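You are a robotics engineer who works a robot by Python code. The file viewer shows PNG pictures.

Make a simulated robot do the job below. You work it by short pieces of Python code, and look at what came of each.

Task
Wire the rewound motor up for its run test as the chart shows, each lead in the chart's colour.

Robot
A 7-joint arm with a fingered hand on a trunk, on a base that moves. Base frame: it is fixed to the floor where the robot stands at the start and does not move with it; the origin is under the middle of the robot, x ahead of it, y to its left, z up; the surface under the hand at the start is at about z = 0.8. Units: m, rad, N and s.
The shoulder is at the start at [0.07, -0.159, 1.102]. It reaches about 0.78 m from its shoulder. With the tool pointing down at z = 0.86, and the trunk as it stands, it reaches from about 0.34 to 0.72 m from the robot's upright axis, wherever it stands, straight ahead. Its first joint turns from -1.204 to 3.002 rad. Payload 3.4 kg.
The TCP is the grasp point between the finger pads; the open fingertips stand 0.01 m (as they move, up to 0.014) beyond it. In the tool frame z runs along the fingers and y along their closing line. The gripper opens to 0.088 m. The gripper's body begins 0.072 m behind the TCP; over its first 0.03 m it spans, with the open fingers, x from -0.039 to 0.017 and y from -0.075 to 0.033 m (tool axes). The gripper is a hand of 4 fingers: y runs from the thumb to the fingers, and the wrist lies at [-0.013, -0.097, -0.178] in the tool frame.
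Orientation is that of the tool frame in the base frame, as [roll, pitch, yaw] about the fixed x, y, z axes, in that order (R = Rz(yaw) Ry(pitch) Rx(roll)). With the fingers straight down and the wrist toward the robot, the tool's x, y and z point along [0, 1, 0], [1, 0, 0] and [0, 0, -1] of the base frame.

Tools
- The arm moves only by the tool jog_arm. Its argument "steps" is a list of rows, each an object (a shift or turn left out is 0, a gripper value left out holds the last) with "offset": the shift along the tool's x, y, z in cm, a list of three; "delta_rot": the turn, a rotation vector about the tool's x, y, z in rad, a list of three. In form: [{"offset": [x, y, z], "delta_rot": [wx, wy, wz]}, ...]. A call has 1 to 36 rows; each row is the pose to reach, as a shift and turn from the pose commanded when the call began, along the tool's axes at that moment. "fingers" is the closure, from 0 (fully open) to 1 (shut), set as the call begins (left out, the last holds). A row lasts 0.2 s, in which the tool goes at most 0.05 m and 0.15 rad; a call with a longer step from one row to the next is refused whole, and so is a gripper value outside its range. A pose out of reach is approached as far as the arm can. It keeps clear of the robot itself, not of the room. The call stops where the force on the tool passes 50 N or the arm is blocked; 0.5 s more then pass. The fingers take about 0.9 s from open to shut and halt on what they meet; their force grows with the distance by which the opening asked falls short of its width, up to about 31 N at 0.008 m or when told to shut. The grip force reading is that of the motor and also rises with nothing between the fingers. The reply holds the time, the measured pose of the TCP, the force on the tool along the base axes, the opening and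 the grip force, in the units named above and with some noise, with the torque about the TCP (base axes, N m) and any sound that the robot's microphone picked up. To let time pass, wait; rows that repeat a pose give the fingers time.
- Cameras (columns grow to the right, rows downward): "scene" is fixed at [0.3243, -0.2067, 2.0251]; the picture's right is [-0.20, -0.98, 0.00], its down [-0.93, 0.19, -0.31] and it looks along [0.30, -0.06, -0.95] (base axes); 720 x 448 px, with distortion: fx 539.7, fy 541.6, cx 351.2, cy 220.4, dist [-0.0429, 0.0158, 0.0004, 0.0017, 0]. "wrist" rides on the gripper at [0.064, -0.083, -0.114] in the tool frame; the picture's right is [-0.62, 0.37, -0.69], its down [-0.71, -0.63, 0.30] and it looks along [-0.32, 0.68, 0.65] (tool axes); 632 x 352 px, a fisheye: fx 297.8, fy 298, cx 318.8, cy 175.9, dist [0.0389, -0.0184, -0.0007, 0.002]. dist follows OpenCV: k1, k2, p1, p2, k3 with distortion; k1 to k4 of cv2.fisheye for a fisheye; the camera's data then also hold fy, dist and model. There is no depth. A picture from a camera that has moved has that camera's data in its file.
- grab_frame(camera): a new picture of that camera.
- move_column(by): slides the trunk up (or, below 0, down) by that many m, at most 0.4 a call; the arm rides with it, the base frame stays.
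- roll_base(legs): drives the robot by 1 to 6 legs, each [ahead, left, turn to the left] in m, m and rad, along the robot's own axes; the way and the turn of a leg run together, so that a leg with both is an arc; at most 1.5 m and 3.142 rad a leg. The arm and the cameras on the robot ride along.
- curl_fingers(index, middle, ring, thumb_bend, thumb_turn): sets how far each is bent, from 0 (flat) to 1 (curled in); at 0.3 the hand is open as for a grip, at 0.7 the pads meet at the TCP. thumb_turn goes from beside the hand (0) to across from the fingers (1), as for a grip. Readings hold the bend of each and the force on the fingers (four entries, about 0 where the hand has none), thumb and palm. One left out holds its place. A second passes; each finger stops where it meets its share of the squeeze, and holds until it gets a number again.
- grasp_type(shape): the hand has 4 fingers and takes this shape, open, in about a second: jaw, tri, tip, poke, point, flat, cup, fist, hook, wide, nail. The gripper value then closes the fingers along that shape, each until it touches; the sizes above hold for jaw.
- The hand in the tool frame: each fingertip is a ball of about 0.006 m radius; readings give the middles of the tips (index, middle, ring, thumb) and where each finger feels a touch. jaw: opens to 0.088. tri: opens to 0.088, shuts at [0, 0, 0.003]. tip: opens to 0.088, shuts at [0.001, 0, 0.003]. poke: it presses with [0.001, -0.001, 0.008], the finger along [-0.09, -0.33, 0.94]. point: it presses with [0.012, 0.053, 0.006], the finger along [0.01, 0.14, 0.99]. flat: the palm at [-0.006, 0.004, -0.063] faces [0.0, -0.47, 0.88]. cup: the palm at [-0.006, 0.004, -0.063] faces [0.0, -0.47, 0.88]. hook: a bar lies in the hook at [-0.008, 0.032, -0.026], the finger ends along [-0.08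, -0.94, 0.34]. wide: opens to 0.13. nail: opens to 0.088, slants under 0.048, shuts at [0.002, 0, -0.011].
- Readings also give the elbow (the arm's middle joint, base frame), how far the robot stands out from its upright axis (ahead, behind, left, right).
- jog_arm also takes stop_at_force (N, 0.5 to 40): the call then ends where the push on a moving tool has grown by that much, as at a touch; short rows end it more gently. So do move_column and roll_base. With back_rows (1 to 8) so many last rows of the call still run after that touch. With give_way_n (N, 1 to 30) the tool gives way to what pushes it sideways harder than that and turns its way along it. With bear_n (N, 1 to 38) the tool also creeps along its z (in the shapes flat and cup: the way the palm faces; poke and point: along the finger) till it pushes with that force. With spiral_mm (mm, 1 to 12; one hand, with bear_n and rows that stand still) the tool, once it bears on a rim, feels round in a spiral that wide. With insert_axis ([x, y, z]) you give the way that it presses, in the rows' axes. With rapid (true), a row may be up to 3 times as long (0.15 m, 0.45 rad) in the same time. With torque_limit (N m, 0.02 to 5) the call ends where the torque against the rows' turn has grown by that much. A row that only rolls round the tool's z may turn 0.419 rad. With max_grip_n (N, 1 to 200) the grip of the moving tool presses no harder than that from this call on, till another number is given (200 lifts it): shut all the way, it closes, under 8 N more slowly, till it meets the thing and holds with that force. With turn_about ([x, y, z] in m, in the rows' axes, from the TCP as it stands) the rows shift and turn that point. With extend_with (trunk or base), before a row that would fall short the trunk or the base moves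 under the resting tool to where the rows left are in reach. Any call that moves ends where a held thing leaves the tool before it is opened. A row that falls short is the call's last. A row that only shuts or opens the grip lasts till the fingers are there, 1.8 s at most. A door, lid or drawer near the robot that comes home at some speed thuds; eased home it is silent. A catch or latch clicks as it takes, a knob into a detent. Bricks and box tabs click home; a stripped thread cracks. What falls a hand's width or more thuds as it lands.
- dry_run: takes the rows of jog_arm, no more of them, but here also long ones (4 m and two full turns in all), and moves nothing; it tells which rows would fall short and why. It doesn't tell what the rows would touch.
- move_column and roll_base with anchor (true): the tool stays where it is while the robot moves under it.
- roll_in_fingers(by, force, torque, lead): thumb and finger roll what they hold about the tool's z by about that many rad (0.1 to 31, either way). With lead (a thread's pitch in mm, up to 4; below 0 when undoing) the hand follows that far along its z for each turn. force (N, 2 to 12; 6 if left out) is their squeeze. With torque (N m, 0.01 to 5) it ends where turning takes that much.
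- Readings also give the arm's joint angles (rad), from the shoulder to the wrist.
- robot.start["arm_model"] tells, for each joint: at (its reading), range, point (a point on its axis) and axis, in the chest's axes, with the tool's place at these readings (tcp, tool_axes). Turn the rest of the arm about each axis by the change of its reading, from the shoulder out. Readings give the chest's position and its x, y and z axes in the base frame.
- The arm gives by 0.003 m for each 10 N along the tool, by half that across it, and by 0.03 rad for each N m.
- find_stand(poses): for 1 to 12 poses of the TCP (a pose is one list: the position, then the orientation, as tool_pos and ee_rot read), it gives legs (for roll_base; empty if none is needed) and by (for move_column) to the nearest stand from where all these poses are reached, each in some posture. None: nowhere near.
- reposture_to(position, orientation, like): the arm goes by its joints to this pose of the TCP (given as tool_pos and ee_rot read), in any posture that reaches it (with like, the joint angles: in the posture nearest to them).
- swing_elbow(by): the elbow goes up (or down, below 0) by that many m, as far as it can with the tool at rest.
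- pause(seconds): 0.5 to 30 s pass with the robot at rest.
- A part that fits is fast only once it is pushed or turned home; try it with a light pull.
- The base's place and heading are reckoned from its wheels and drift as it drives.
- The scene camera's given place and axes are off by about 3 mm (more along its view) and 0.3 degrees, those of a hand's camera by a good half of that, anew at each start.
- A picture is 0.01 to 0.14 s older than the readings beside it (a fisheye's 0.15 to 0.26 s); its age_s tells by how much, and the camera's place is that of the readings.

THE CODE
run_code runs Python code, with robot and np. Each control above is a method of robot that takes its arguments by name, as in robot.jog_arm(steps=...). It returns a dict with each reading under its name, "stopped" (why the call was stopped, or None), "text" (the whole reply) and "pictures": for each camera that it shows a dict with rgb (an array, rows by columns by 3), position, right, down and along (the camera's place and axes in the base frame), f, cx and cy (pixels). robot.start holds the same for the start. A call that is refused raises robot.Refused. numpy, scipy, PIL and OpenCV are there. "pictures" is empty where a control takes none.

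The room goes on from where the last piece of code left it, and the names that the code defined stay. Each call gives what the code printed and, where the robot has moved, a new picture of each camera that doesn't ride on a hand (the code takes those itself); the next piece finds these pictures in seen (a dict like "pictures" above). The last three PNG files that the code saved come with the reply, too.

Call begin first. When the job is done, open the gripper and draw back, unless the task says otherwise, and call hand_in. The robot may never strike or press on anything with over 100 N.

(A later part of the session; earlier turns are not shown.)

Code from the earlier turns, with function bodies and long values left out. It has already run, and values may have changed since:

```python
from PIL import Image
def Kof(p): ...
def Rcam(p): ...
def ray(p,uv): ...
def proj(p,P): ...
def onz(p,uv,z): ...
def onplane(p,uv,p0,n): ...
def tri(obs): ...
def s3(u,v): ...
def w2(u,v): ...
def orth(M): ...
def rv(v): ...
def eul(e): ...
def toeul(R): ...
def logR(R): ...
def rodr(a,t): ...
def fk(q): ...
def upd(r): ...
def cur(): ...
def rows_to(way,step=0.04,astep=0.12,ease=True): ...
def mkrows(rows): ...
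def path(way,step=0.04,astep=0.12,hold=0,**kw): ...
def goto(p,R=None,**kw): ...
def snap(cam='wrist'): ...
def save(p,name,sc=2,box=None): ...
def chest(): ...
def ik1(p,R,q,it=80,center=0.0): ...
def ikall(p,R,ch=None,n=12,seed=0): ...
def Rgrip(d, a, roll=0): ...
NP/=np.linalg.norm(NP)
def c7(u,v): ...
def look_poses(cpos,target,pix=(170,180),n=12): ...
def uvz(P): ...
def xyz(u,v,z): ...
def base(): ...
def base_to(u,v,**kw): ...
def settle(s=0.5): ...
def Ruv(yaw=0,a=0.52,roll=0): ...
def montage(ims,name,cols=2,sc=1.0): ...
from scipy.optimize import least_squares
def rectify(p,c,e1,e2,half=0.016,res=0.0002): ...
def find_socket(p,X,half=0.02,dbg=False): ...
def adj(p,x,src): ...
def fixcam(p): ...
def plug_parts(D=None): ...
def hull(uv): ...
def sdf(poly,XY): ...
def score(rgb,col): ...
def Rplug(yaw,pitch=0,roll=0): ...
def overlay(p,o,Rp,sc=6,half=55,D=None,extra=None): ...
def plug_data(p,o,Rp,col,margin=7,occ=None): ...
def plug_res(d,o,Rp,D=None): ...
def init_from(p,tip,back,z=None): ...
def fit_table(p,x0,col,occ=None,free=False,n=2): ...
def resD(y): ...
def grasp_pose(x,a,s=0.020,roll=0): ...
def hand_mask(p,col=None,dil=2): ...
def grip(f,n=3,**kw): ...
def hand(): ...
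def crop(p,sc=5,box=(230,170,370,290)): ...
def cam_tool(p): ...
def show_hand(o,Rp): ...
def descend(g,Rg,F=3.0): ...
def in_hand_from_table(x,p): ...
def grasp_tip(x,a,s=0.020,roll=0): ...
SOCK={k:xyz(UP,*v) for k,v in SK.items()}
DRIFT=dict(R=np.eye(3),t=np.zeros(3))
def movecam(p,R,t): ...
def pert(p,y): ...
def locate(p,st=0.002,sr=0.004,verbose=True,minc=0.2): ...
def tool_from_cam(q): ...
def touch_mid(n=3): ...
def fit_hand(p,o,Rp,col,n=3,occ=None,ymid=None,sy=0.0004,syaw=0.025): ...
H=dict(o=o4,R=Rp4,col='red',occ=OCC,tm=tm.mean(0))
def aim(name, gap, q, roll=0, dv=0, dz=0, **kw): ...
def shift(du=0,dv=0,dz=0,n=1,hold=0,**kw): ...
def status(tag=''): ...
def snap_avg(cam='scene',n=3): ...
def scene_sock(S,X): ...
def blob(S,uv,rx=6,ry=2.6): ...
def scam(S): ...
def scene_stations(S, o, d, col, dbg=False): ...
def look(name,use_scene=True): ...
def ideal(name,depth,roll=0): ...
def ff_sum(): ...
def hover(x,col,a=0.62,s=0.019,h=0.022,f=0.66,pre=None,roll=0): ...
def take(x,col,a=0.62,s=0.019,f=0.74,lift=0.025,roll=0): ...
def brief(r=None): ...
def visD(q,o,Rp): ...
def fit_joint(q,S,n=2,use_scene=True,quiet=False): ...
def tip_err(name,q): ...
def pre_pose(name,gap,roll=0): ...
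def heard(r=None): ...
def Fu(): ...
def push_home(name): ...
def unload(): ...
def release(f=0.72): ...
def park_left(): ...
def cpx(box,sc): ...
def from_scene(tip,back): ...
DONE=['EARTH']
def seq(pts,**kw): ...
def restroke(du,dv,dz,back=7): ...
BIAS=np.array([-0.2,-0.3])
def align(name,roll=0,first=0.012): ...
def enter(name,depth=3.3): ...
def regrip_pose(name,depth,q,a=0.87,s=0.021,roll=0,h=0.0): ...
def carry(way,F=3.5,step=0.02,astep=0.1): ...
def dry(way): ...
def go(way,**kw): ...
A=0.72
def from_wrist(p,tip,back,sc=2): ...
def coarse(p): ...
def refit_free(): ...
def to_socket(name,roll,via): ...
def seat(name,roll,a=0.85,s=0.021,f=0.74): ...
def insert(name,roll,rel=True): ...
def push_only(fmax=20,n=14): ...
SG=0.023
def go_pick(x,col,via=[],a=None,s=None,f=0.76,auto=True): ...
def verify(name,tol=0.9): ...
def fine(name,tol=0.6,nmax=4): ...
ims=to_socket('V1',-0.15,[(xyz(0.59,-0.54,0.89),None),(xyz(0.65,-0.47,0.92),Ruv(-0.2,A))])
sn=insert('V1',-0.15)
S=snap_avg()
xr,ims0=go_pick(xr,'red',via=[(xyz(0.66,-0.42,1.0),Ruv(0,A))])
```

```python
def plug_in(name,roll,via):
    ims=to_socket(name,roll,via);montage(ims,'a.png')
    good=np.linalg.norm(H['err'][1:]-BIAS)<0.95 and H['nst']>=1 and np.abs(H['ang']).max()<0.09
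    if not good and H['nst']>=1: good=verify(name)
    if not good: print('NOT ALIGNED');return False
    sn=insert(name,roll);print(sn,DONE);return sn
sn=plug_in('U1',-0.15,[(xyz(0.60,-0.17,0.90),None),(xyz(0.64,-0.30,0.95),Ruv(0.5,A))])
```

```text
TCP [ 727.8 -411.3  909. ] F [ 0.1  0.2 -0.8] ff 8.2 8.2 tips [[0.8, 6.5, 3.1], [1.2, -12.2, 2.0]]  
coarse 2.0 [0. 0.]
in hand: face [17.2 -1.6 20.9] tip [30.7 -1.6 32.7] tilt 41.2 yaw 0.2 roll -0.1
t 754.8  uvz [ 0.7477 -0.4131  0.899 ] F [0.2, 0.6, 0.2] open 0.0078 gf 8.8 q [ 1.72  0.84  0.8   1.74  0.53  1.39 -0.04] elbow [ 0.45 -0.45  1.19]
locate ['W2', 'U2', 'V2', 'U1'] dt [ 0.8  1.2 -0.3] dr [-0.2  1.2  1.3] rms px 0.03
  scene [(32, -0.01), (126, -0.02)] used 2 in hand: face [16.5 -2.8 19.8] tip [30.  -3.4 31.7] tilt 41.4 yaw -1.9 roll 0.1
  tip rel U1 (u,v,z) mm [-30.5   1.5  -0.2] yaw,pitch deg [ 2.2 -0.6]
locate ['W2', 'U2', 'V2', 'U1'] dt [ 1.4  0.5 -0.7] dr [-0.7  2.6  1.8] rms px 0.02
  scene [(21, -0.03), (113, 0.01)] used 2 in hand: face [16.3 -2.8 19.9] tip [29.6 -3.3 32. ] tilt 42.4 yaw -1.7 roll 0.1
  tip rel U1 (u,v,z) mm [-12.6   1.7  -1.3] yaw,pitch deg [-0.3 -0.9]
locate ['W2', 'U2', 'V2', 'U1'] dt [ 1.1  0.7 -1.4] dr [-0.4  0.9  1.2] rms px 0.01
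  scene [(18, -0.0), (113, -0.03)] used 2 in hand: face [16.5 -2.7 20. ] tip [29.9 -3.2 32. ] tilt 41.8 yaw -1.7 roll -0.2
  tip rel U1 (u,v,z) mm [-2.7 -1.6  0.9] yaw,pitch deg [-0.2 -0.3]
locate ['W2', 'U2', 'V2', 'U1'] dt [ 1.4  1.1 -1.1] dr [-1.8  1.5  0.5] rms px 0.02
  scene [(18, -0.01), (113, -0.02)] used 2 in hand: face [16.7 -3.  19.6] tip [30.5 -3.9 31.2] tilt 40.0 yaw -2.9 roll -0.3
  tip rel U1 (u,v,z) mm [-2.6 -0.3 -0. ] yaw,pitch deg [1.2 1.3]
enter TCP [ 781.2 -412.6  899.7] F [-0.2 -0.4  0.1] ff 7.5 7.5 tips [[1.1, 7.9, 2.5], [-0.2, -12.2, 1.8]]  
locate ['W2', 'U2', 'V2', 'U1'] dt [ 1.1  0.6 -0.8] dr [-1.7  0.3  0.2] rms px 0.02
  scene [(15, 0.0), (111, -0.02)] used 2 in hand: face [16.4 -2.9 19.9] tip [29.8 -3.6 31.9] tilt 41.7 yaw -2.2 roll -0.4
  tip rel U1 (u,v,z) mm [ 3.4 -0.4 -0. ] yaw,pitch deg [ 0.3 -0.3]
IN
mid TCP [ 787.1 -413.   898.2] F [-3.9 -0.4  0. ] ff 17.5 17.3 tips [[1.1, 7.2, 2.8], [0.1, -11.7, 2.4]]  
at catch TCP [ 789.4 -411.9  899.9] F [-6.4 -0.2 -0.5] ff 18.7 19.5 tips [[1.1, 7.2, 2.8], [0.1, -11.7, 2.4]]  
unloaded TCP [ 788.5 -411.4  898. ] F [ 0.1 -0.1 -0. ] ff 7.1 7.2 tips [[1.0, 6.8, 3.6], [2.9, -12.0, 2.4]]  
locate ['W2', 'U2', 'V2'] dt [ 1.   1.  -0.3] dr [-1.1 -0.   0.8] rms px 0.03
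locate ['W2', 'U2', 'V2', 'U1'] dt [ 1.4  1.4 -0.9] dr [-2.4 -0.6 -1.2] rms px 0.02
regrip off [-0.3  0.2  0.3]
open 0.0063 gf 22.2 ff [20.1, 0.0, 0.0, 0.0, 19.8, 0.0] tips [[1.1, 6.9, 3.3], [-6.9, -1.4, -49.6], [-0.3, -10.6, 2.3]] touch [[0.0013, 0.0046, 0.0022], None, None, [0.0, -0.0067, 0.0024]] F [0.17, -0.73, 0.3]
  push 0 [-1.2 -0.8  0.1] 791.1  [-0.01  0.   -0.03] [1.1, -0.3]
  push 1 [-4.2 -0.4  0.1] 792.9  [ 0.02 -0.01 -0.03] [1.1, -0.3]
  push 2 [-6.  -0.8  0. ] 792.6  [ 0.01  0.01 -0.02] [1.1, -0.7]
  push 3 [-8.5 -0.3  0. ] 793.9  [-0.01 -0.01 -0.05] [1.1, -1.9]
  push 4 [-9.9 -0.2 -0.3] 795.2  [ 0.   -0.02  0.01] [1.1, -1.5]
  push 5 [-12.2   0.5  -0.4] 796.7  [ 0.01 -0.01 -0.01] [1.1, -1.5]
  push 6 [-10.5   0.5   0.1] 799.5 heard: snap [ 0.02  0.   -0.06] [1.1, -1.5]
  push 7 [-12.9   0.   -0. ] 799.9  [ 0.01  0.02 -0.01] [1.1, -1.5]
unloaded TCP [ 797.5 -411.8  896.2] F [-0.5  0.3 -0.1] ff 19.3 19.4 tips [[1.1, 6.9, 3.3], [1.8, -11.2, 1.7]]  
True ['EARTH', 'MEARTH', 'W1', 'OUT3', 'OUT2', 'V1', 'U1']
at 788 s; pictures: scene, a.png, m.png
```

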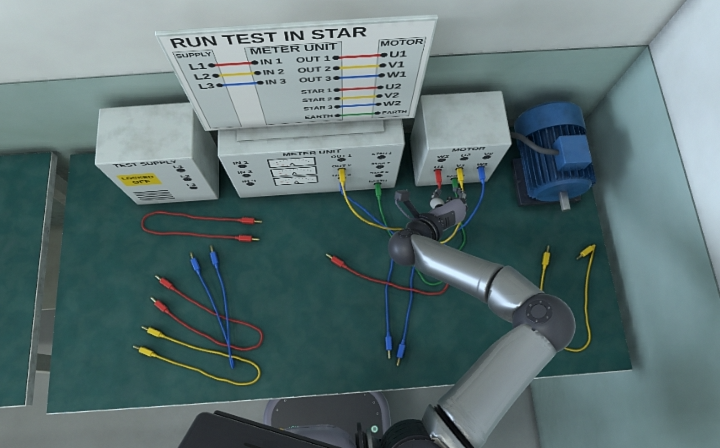

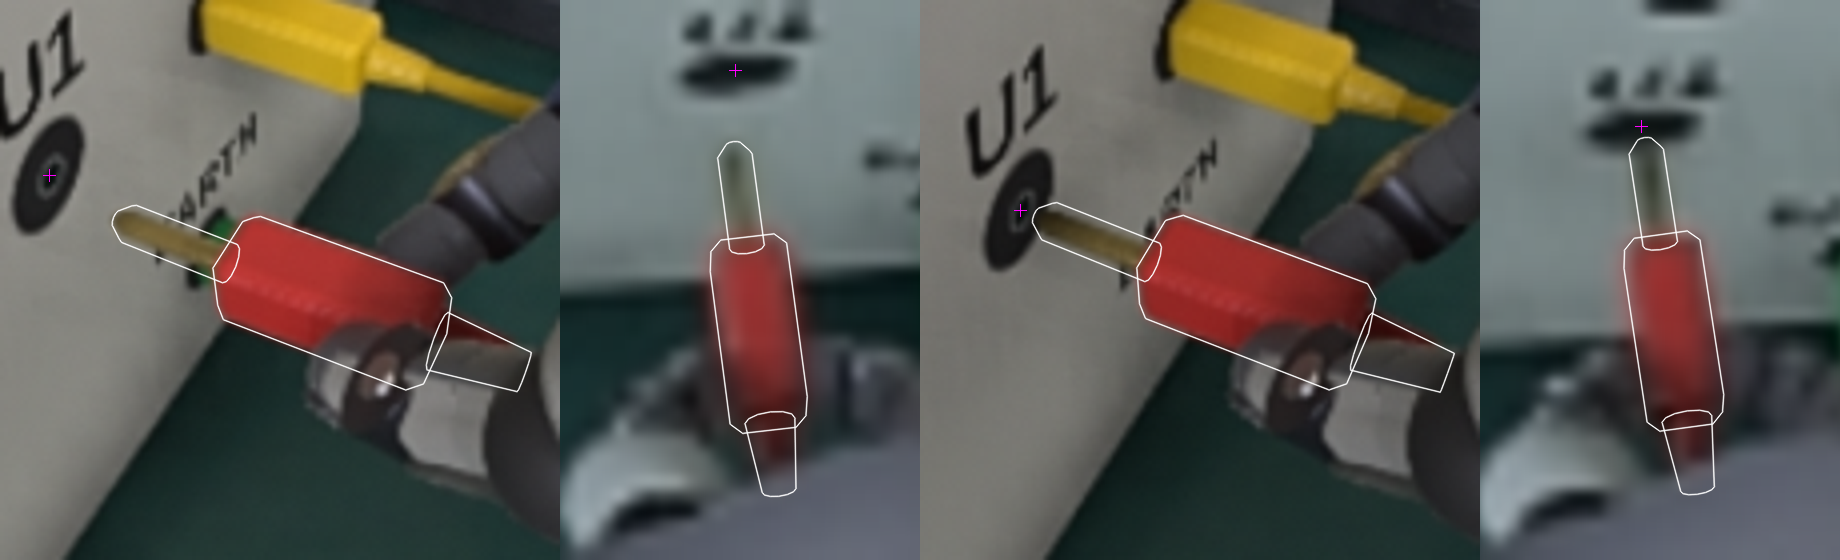

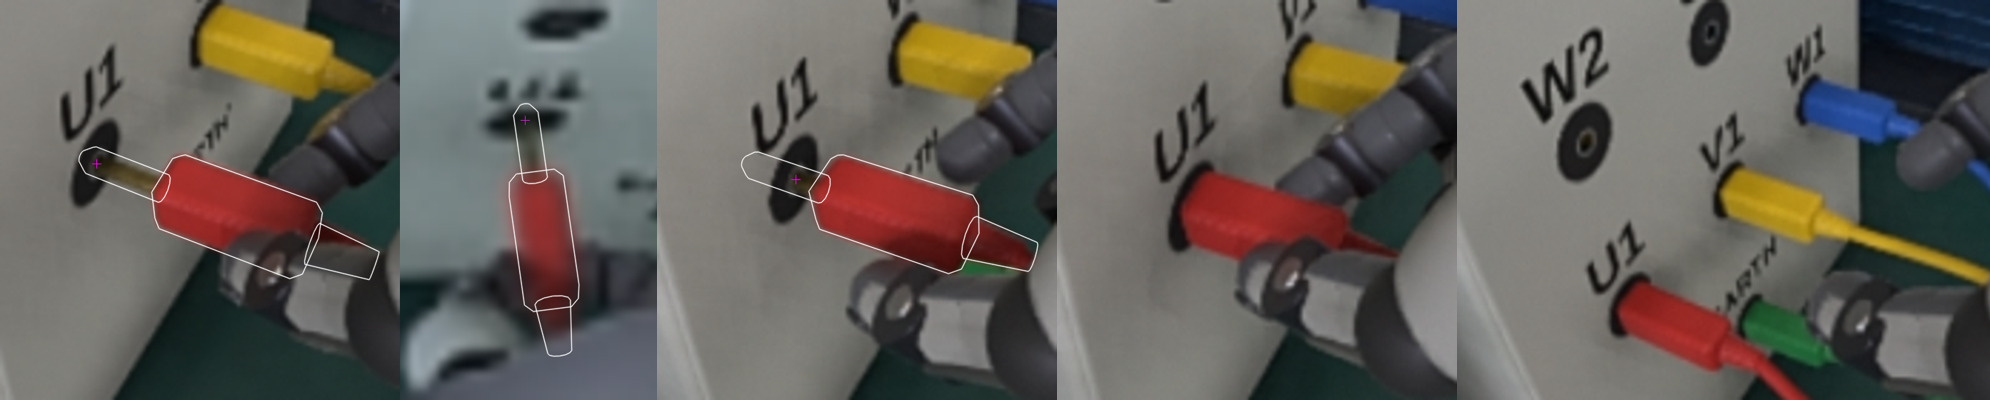

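```python
xr=from_scene((326,254),(343,265))
xr,ims0=go_pick(xr,'red',via=[(xyz(0.66,-0.38,1.0),Ruv(0,A))])
if ims0:
    sn=plug_in('OUT1',0,[(xyz(0.63,-0.18,0.92),None),(xyz(0.67,-0.19,1.0),Ruv(0.3,A))])
```

```text
plug face uvz [ 0.654 -0.157  0.806] yaw rel 52
hover fit shift mm [2.2 0.3] deg -1.0 rms 0.09 pose err [ 1.7 -2.4  0.6]
t 792.0  uvz [ 0.6407 -0.1793  0.832 ] F [-0.6, 0.2, 0.0] open 0.0286 gf 0.1 q [ 1.59  0.75  0.71  2.15 -0.03  1.16 -0.04] elbow [ 0.47 -0.43  1.16]
down 2 TCP-g [-0.5 -0.4  1.3] ff [0.0, 0.1, 0.0, 0.1, 2.3, 0.1]
in hand: face [16.1  0.5 20.1] tip [29.6  0.4 32. ] tilt 41.4 yaw -0.4 roll -0.2
open 0.0065 gf 9.3 ff [9.4, 0.0, 0.0, 0.1, 9.2, 0.0] tips [[1.2, 10.0, 4.2], [-6.8, -2.5, -48.7], [0.7, -8.6, 2.0]] touch [[0.0003, 0.0069, 0.0046], None, None, [0.001, -0.0059, 0.0022]] F [-0.01, 0.01, 0.78]
open 0.0062 gf 9.7 ff [8.8, 0.1, 0.1, 0.0, 8.9, 0.1] tips [[1.2, 10.0, 4.2], [-6.8, -2.5, -48.7], [0.7, -8.6, 2.0]] touch [[-0.0006, 0.0069, 0.0041], None, None, [0.0012, -0.0055, 0.0025]] F [-0.32, -0.28, -0.27]
in hand: face [15.6  0.4 21.1] tip [28.3  0.1 33.9] tilt 45.2 yaw -0.8 roll 0.3
 TCP [ 730.2 -187.4  998.5] F [-0.  -0.4 -1.3] ff 8.7 8.7 tips [[1.2, 10.0, 4.2], [1.3, -9.1, 2.9]]  
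coarse 1.99 [-2.5  0. ]
in hand: face [16.7  0.9 20.3] tip [30.2  0.9 32.2] tilt 41.4 yaw 0.1 roll 0.2
t 806.5  uvz [ 0.7476 -0.1903  0.9879] F [0.3, -0.1, -0.9] open 0.0053 gf 9.0 q [1.83 0.39 1.08 1.75 0.99 1.71 0.06] elbow [ 0.51 -0.34  1.23]
locate ['OUT1', 'STAR1', 'STAR2', 'STAR3', 'W2', 'U2', 'V2'] dt [0.1 0.8 0.2] dr [-2.3  3.3  0.5] rms px 0.09
  scene [(67, -0.01), (112, 0.02)] used 2 in hand: face [17.4 -0.6 18.1] tip [31.9 -1.5 28.8] tilt 36.6 yaw -3.0 roll -0.3
  tip rel OUT1 (u,v,z) mm [-32.1   1.9   3.9] yaw,pitch deg [3. 5.]
locate ['OUT1', 'STAR1', 'STAR2'] dt [ 0.5  0.8 -0.1] dr [-0.6  2.5  0.5] rms px 0.04
  scene [(41, -0.1), (105, 0.12)] used 2 in hand: face [17.8 -0.9 17.7] tip [33.  -2.7 27.2] tilt 32.0 yaw -5.9 roll 0.2
  tip rel OUT1 (u,v,z) mm [-12.3   1.8   1.9] yaw,pitch deg [3.1 4.5]
locate ['OUT1', 'STAR1'] dt [-0.3  1.3  0.4] dr [-0.7  0.3  1.1] rms px 0.01
  scene [(35, -0.05), (95, 0.09)] used 2 in hand: face [17.8 -0.7 17.8] tip [32.8 -2.2 27.7] tilt 33.3 yaw -4.8 roll 0.2
  tip rel OUT1 (u,v,z) mm [-10.4  -0.2  -0.7] yaw,pitch deg [-1.  -1.5]
locate ['OUT1'] dt [-0.3  0.7 -0.5] dr [ 0.5  0.2 -0. ] rms px 0.0
  scene [(22, 0.04), (94, -0.09)] used 2 in hand: face [17.4 -0.2 18.4] tip [31.2 -0.2 30.1] tilt 40.1 yaw -0.1 roll 0.3
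  tip rel OUT1 (u,v,z) mm [-3.7 -2.7 -2.6] yaw,pitch deg [-5.7 -8.3]
locate ['OUT1'] dt [ 0.1  1.1 -0.7] dr [ 0.8 -0.   0.2] rms px 0.0
  scene [(21, -0.02), (96, -0.06)] used 2 in hand: face [17.9 -0.6 18. ] tip [32.3 -1.2 28.7] tilt 36.6 yaw -1.9 roll 0.2
  tip rel OUT1 (u,v,z) mm [-1.5 -1.5 -1.1] yaw,pitch deg [-4.  -4.8]
locate ['OUT1'] dt [ 0.3  0.9 -0.5] dr [ 0.6 -0.1  0.2] rms px 0.0
  scene [(22, -0.01), (95, -0.01)] used 2 in hand: face [17.4 -0.  18.8] tip [31.7 -0.7 29.7] tilt 37.3 yaw -2.0 roll 0.4
  tip rel OUT1 (u,v,z) mm [-3.5  0.2 -1.3] yaw,pitch deg [-3.9 -5.5]
locate ['OUT1'] dt [ 0.2  0.4 -0.2] dr [ 0.3 -0.1  0.1] rms px 0.0
  scene [(25, -0.01), (94, -0.02)] used 2 in hand: face [17.5 -0.1 18.6] tip [31.7 -0.5 29.7] tilt 38.0 yaw -1.4 roll 0.2
  tip rel OUT1 (u,v,z) mm [-4.1 -1.2  0. ] yaw,pitch deg [-4.4 -6.1]
locate ['OUT1'] dt [ 0.2  0.3 -0.1] dr [ 0.2 -0.1  0.1] rms px 0.0
  scene [(25, -0.01), (92, -0.03)] used 2 in hand: face [17.5 -0.1 18.6] tip [31.8 -0.7 29.5] tilt 37.3 yaw -1.8 roll 0.3
  tip rel OUT1 (u,v,z) mm [-4.  -1.1  0.3] yaw,pitch deg [-4.1 -5.5]
locate ['OUT1'] dt [-0.1  0.3 -0.2] dr [0.3 0.1 0. ] rms px 0.0
  scene [(23, 0.01), (95, -0.04)] used 2 in hand: face [17.6 -0.2 18.6] tip [32.  -0.9 29.3] tilt 36.7 yaw -2.2 roll 0.3
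  tip rel OUT1 (u,v,z) mm [-2.7 -0.1 -0.1] yaw,pitch deg [-3.7 -4.8]
locate ['OUT1'] dt [-0.1  0.3 -0.2] dr [0.3 0.1 0. ] rms px 0.0
  scene [(24, 0.01), (95, -0.02)] used 2 in hand: face [17.5 -0.1 18.7] tip [31.7 -0.7 29.7] tilt 37.5 yaw -1.7 roll 0.4
  tip rel OUT1 (u,v,z) mm [-2.7 -0.4 -0.4] yaw,pitch deg [-4.2 -5.7]
enter TCP [ 785.1 -188.2  992.4] F [-0.5  0.4 -0.2] ff 9.0 8.9 tips [[1.2, 10.0, 4.2], [1.3, -9.1, 2.9]]  
no sockets
  scene [(15, -0.01), (96, -0.09)] used 2 in hand: face [17.9 -1.6 17. ] tip [32.7 -3.  27.2] tilt 34.8 yaw -4.4 roll -0.1
  tip rel OUT1 (u,v,z) mm [4.1 0.3 2.1] yaw,pitch deg [-1.5 -3. ]
NOT SURE
False ['EARTH', 'MEARTH', 'W1', 'OUT3', 'OUT2', 'V1', 'U1']
at 822 s; pictures: scene, a.png, m.png
```

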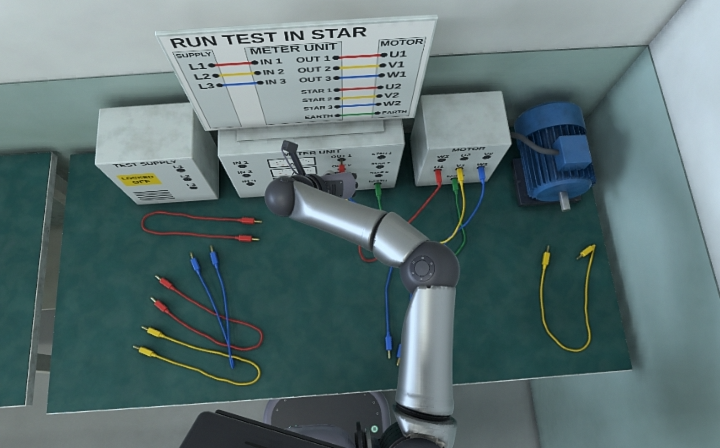

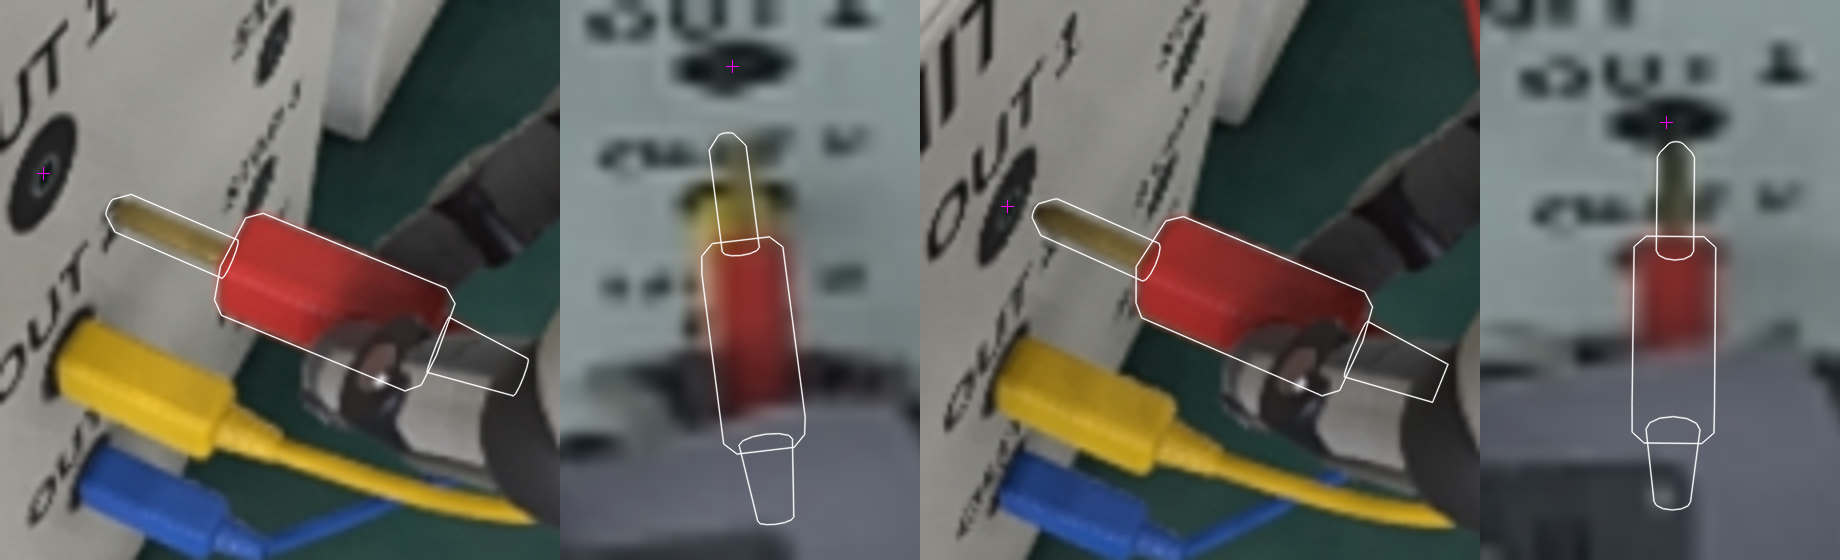

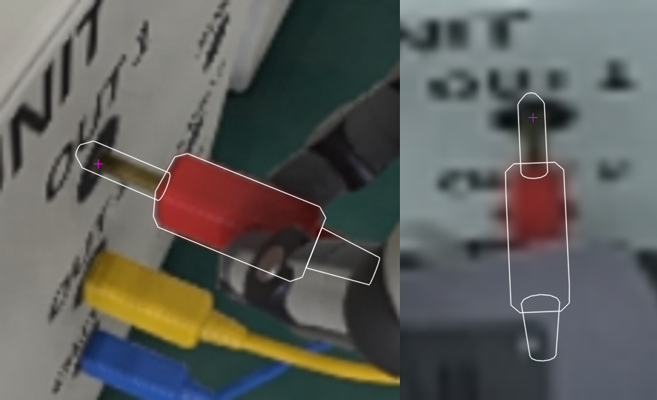

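```python
def finish(name,roll,ims=None,rel=True):
    ims=ims or []
    a=H['ang']; lev=np.clip(0.036*a,-0.004,0.004); d0=H['err'][0]
    shift(0.002,lev[0],lev[1],n=2)
    shift((10-d0)/1000,n=3,hold=2);status('mid')
    for i in range(4):
        if Fu()<-5.5: break
        shift(0.002,hold=2)
    status('at catch');unload()
    sn,im2=seat(name,roll);ims+=im2
    if sn:
        unload()
        if rel:
            p=release(); ims.append(crop(p,4,(150,150,340,290))); DONE.append(name)
    h=[np.array(Image.fromarray(i).resize((int(i.shape[1]*400/i.shape[0]),400))) for i in ims]
    save(np.hstack(h)[:,:1990],'m.png',1); return sn
def insert(name,roll,rel=True):
    ok,im1=enter(name)
    if not ok: save(im1,'m.png',1.5); return False
    return finish(name,roll,[im1],rel)
Y0=np.array([0.0008,0.0008,-0.0006,-0.0013,0.002,0.0003])
def locate(p,st=0.0015,sr=0.003,verbose=True,minc=0.2):
    q0=pert(movecam(fixcam(p),DRIFT['R'],DRIFT['t']),Y0); q=q0; y=np.zeros(6)
    for it in range(2):
        ob=[]
        for k,X in SOCK.items():
            d=X-q['position'];dist=np.linalg.norm(d)
            if d@NP/dist<minc or dist>0.45 or k in DONE: continue
            f=find_socket(q,X,half=0.024 if it==0 else 0.016)
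            if f and 0.008<f[2]<0.0098: ob.append((k,f[0]))
        if not ob: print('no sockets'); return q,[]
        Xs=np.array([SOCK[k] for k,_ in ob]);U=np.array([u for _,u in ob])
        s=least_squares(lambda y:np.r_[(proj(pert(q0,y),Xs)-U).ravel()/0.15,y[:3]/st,y[3:]/sr],y,x_scale=[.001]*6,loss='soft_l1',f_scale=2)
        y=s.x;q=pert(q0,y)
    if verbose: print('locate',[k for k,_ in ob],'dt',np.round(y[:3]*1000,1),'dr',np.round(y[3:]*1000,1),'rms px',round(np.sqrt(np.mean(s.fun[:-6]**2))*0.15,2))
    return q,ob
H['ang']=np.radians([-3,-4.5])
sn=finish('OUT1',0);print(sn,DONE)
```

```text
mid TCP [ 790.3 -188.6  991.1] F [-2.3  0.5  0.5] ff 17.3 18.6 tips [[0.3, 10.1, 5.0], [-1.2, -8.2, 2.0]]  
at catch TCP [ 794.4 -188.6  990.9] F [-6.7  0.4 -1. ] ff 20.9 21.1 tips [[0.3, 10.1, 5.0], [-1.4, -8.1, 2.2]]  
unloaded TCP [ 793.1 -187.3  990.1] F [-0.2  1.1 -0.9] ff 19.4 21.0 tips [[0.5, 9.3, 3.8], [1.0, -8.2, 2.4]]  
no sockets
locate ['STAR1', 'STAR2', 'W2'] dt [0.4 0.4 0. ] dr [-1.2  0.  -0.5] rms px 0.02
regrip off [-0.3 -1.4  1.2]
open 0.0068 gf 22.0 ff [19.9, 0.0, 0.0, 0.0, 19.7, 0.0] tips [[1.1, 8.1, 2.7], [-7.2, -1.7, -49.2], [-0.2, -10.4, 1.7]] touch [[0.0006, 0.0063, 0.0026], None, None, [0.0, -0.0065, 0.0021]] F [0.2, -0.12, 0.15]
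  push 0 [-2.8 -0.3  0.2] 792.8  [ 0.02  0.01 -0.02] [1.1, -0.5]
  push 1 [-4.6 -0.   0.1] 793.6  [ 0.01  0.02 -0.03] [1.1, -0.5]
  push 2 [-7.  -0.4  0.4] 794.1  [-0.04  0.01 -0.03] [1.1, -1.6]
  push 3 [-9.4  0.7 -0.2] 794.4  [-0.01  0.03 -0.02] [1.1, -0.6]
  push 4 [-10.3  -0.3  -0.2] 795.6  [-0.04  0.04 -0.03] [1.1, -1.2]
  push 5 [-11.1   0.1  -0.1] 800.6 heard: snap [-0.02  0.   -0.05] [1.1, -1.5]
  push 6 [-10.5   0.1  -0. ] 799.9  [0.   0.05 0.02] [1.1, -1.5]
  push 7 [-12.4   0.1  -0. ] 800.2  [ 0.    0.02 -0.04] [1.1, -0.3]
unloaded TCP [ 798.1 -192.   984.9] F [-0.9  1.4 -0.2] ff 18.6 20.3 tips [[1.1, 8.1, 2.7], [2.2, -9.9, 1.8]]  
True ['EARTH', 'MEARTH', 'W1', 'OUT3', 'OUT2', 'V1', 'U1', 'OUT1']
at 848 s; pictures: scene, m.png
```

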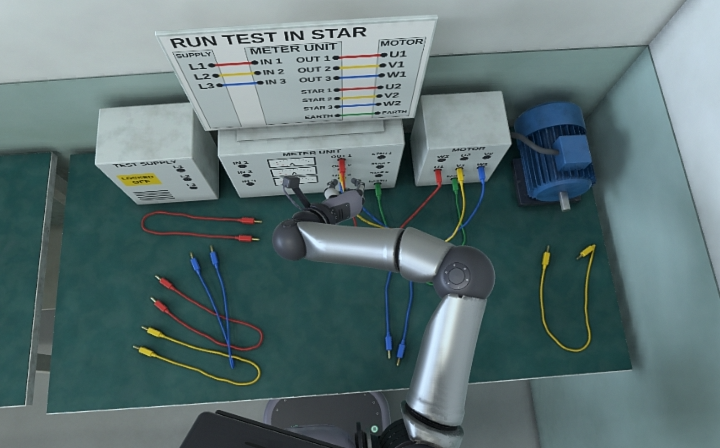

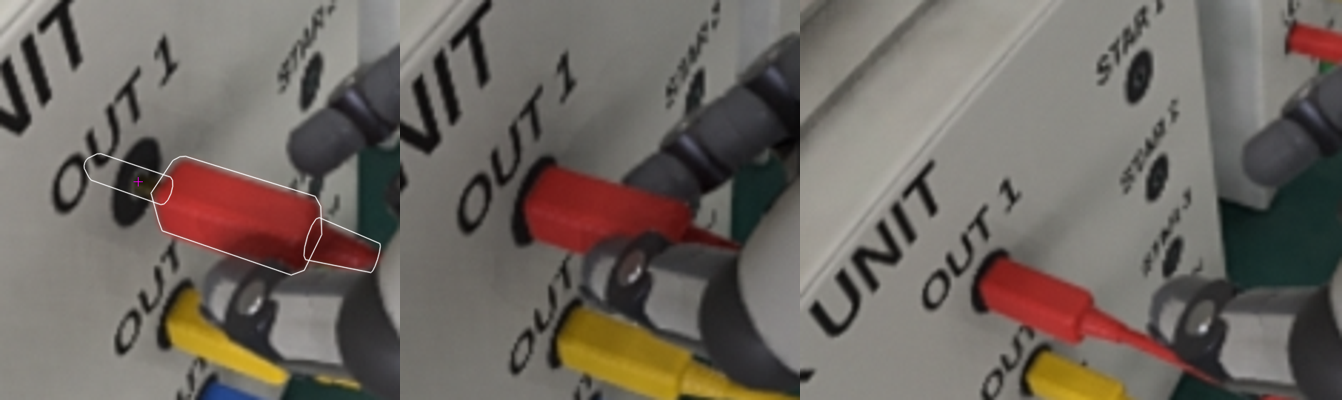

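```python
r=go([(xyz(0.66,-0.22,1.08),Ruv(0,A)),(xyz(0.58,-0.33,0.98),Ruv(0,0.5)),(xyz(0.56,-0.36,0.90),Ruv(0,0.3))]);settle();brief()
p=snap_avg('wrist',2);save(p,'w1.png',2.5)
c=cpx((300,215),8)
xb1=from_scene(c(713,1150),c(708,970)); xb2=from_scene(c(780,1208),c(820,1035))
for x in (xb1,xb2):
  for a in (0.72,0.4):
    g,Rg=grasp_tip(x,a,SG)
    o=ikall(g,Rg,n=16);print(a,len(o))
    for m,q,el in sorted(o,key=lambda x:-x[0])[:3]: print('  ',round(m,2),np.round(q,2),np.round(uvz(el),2))
    print(' cw ',dry([(xyz(0.55,-0.3,0.97),Ruv(-1.5,a)),(g+[0,0,0.09],Rg),(g,Rg)]))
    print(' ccw',dry([(xyz(0.55,-0.3,0.97),Ruv(1.5,a)),(g+[0,0,0.09],Rg),(g,Rg)]))
```

```text
t 851.5  uvz [ 0.56   -0.3604  0.8998] F [-0.1, -0.4, -0.3] open 0.0264 gf 0.1 q [ 2.17  0.93  0.47  2.37  0.98  1.51 -0.01] elbow [ 0.41 -0.47  1.25]
plug face uvz [ 0.437 -0.267  0.806] yaw rel 176
plug face uvz [ 0.419 -0.289  0.806] yaw rel 161
0.72 8
   0.84 [ 1.34  1.09  1.07  1.67 -0.73 -1.16 -1.16] [ 0.39 -0.5   1.12]
   0.84 [ 1.43  1.06  0.96  1.67 -0.68 -1.13 -1.19] [ 0.4  -0.49  1.13]
   0.84 [ 1.66  0.94  0.61  1.67 -0.44 -1.04 -1.36] [ 0.43 -0.47  1.16]
 cw  would fall short: row 2, 3 (row 2: joint 4 at its end (1 is at the shoulder); short by 0.085 m and 3.299 rad; another posture of the arm reaches the last pose; with extend_with the robot looks for a place from which the rows are in reach)
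 ccw would fall short: row 1, 2 (row 1: joint 4 at its end (1 is at the shoulder); short by 0.074 m and 1.222 rad; another posture of the arm reaches the last pose; with extend_with the robot looks for a place from which the rows are in reach)
0.4 8
   0.57 [ 1.34  1.29  1.14  1.94 -1.   -0.93 -1.14] [ 0.34 -0.52  1.13]
   0.57 [ 1.94  1.01  0.35  1.94 -0.51 -0.69 -1.49] [ 0.4  -0.49  1.2 ]
   0.57 [ 1.98  0.94  0.27  1.94 -0.37 -0.66 -1.59] [ 0.41 -0.48  1.21]
 cw  would fall short: row 2, 3 (row 2: joint 4 at its end (1 is at the shoulder); short by 0.082 m and 3.176 rad; another posture of the arm reaches the last pose; with extend_with the robot looks for a place from which the rows are in reach)
 ccw would fall short: row 1, 2 (row 1: joint 4 at its end (1 is at the shoulder); short by 0.07 m and 1.117 rad; another posture of the arm reaches the last pose; with extend_with the robot looks for a place from which the rows are in reach)
0.72 8
   0.75 [ 1.17  1.33  1.24  1.77 -0.74 -1.07 -1.11] [ 0.33 -0.52  1.13]
   0.75 [ 1.21  1.33  1.19  1.77 -0.73 -1.06 -1.12] [ 0.33 -0.52  1.13]
   0.75 [ 1.89  1.    0.23  1.77 -0.14 -0.89 -1.54] [ 0.4  -0.49  1.19]
 cw  would fall short: row 2, 3 (row 2: joint 4 at its end (1 is at the shoulder); short by 0.093 m and 3.107 rad; another posture of the arm reaches the last pose; with extend_with the robot looks for a place from which the rows are in reach)
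 ccw would fall short: row 1, 2 (row 1: joint 4 at its end (1 is at the shoulder); short by 0.074 m and 1.222 rad; another posture of the arm reaches the last pose; with extend_with the robot looks for a place from which the rows are in reach)
0.4 10
   0.48 [ 1.82  1.46  0.57  2.03 -0.92 -0.75 -1.14] [ 0.3  -0.53  1.16]
   0.48 [ 1.23  1.5   1.2   2.03 -1.   -0.81 -1.09] [ 0.29 -0.54  1.15]
   0.48 [ 2.18  1.16  0.04  2.03 -0.4  -0.56 -1.53] [ 0.36 -0.51  1.21]
 cw  would fall short: row 2, 3 (row 2: joint 4 at its end (1 is at the shoulder); short by 0.09 m and 2.985 rad; another posture of the arm reaches the last pose; with extend_with the robot looks for a place from which the rows are in reach)
 ccw would fall short: row 1, 2, 3 (row 1: joint 4 at its end (1 is at the shoulder); short by 0.07 m and 1.117 rad; another posture of the arm reaches the last pose; with extend_with the robot looks for a place from which the rows are in reach)
at 851 s; pictures: scene, w1.png
```

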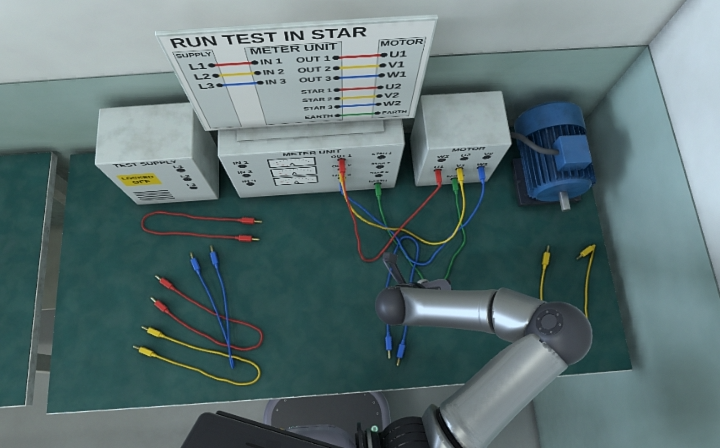

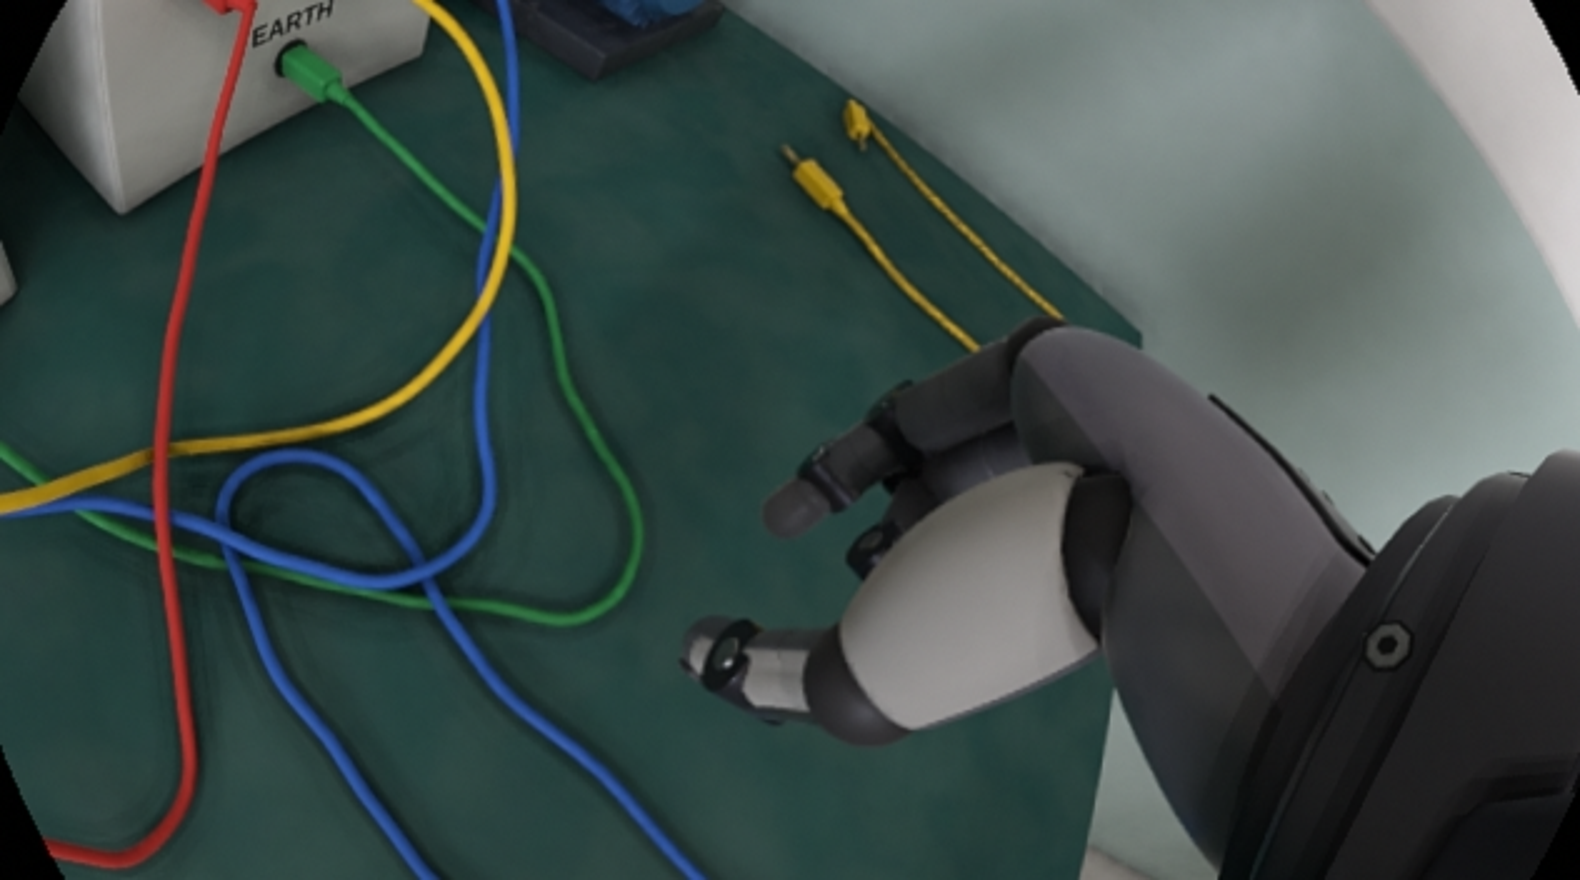

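```python
g,Rg=grasp_tip(xb2,A,SG)
via=[(xyz(0.62,-0.33,1.0),Ruv(0,0.5)),(xyz(0.69,-0.28,1.04),Ruv(0.8,0.5)),(xyz(0.69,-0.28,1.04),Ruv(1.6,0.6)),(xyz(0.58,-0.29,0.98),Ruv(2.4,A))]
print(dry(via+[(g+[0,0,0.09],Rg),(g,Rg)]))
xb,_=go_pick(xb2,'blue',via=via,auto=False)
```

```text
every row is in reach
hover fit shift mm [1.2 0.6] deg -0.5 rms 0.111 pose err [-1.3  0.9  1. ]
t 860.7  uvz [ 0.4414 -0.2966  0.8324] F [0.1, -0.1, 0.4] open 0.0302 gf 0.1 q [ 2.03  0.72 -0.07  1.83  0.29 -0.92 -1.86] elbow [ 0.45 -0.44  1.24]
CHECK
at 861 s; pictures: scene, m.png, w1.png
```

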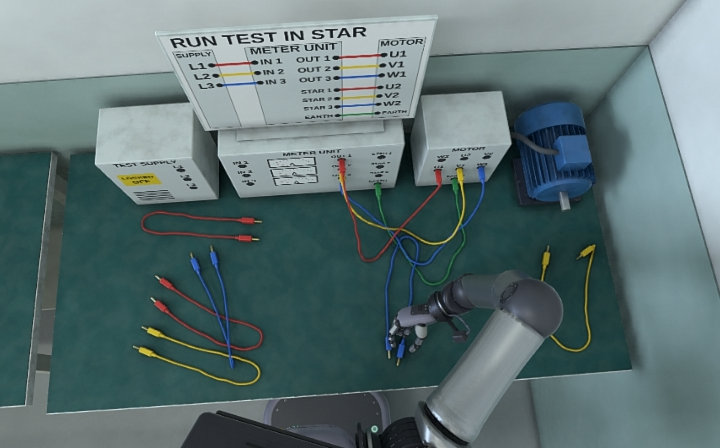

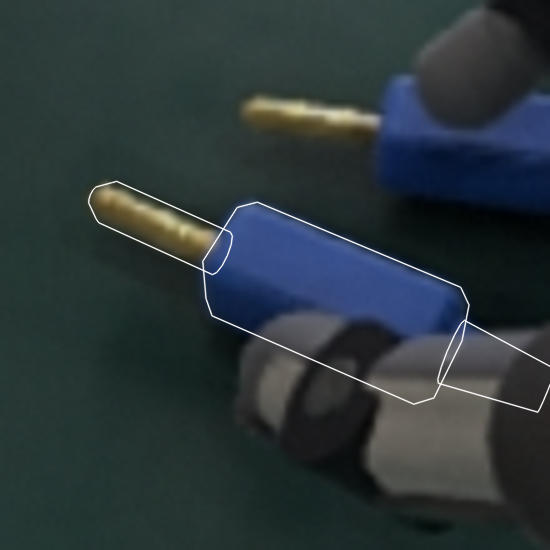

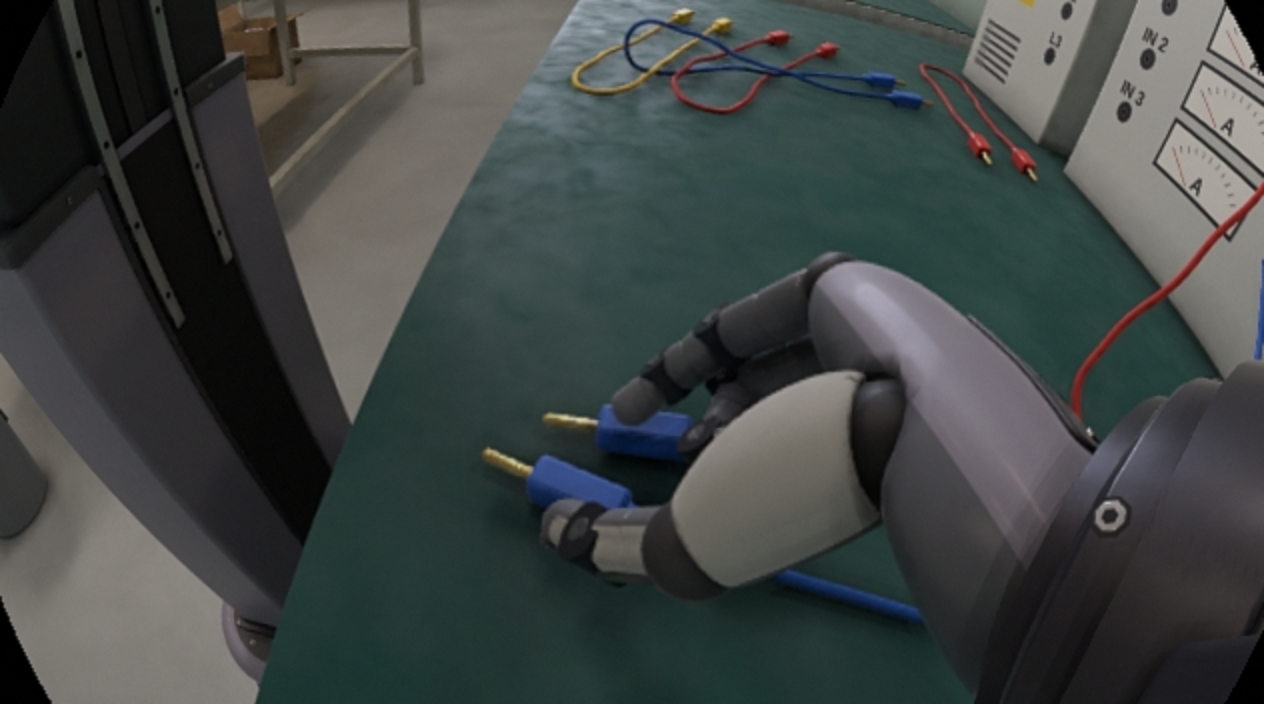

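```python
im0=take(xb,'blue',a=A,s=SG,f=0.79)
way=[(xyz(0.43,-0.32,0.88),None),(xyz(0.44,-0.50,1.0),Ruv(2.5,A)),(xyz(0.50,-0.52,1.12),Ruv(2.5,A))]
print(dry(way))
save(im0,'m.png',1)
```

```text
down 2 TCP-g [ 0.6 -0.9  1.1] ff [0.1, 0.1, 0.1, 0.1, 0.6, 0.0]
in hand: face [16.3 -0.1 19.9] tip [29.9 -0.2 31.7] tilt 41.0 yaw -0.3 roll 0.5
open 0.007 gf 9.3 ff [8.7, 0.0, 0.0, 0.0, 8.9, 0.1] tips [[1.9, 8.9, 3.8], [-6.6, -2.0, -49.0], [-1.2, -11.9, 2.1]] touch [[0.0012, 0.0053, 0.0024], None, None, [-0.0001, -0.0067, 0.0026]] F [-0.29, -0.25, -0.01]
open 0.0081 gf 8.9 ff [9.0, 0.0, 0.0, 0.0, 9.0, 0.0] tips [[1.9, 8.9, 3.8], [-6.2, -2.2, -49.6], [0.8, -10.8, 2.2]] touch [[0.0017, 0.0069, 0.0025], None, None, [0.0003, -0.0057, 0.0029]] F [0.12, 0.13, -0.12]
in hand: face [17.4 -0.4 20.7] tip [30.2 -0.9 33.3] tilt 44.4 yaw -1.6 roll 0.3
every row is in reach
at 869 s; pictures: scene, m.png
```

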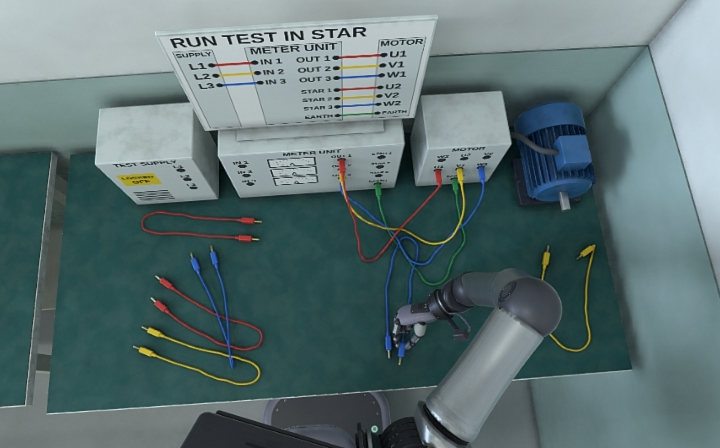

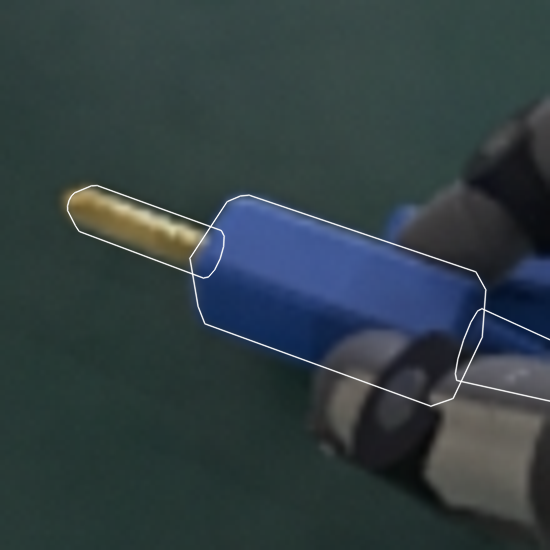

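```python
r=go(way[:2],step=0.015);status();S1=snap('scene')
r=carry(way[2:]);brief();S2=snap('scene');p=snap()
montage([crop(S1,4,(330,170,560,380)),crop(S2,4,(330,170,560,380))],'m.png');save(p,'w1.png')
```

```text
TCP [ 441.  -499.4 1001.9] F [ 0.  -0.1 -0.4] ff 8.8 8.7 tips [[0.2, 9.4, 4.1], [2.6, -11.2, 3.8]]  
 TCP [ 498.  -520.6 1118.7] F [0.6 0.7 1. ] ff 8.9 8.9 tips [[0.2, 9.4, 4.1], [-0.1, -9.9, 1.6]]  
t 879.4  uvz [ 0.498  -0.5206  1.1187] F [0.7, 0.6, 1.0] open 0.0059 gf 9.0 q [ 2.63  0.72 -0.67  1.13  0.36 -1.94 -1.56] elbow [ 0.37 -0.45  1.33]
at 879 s; pictures: scene, m.png, w1.png
```

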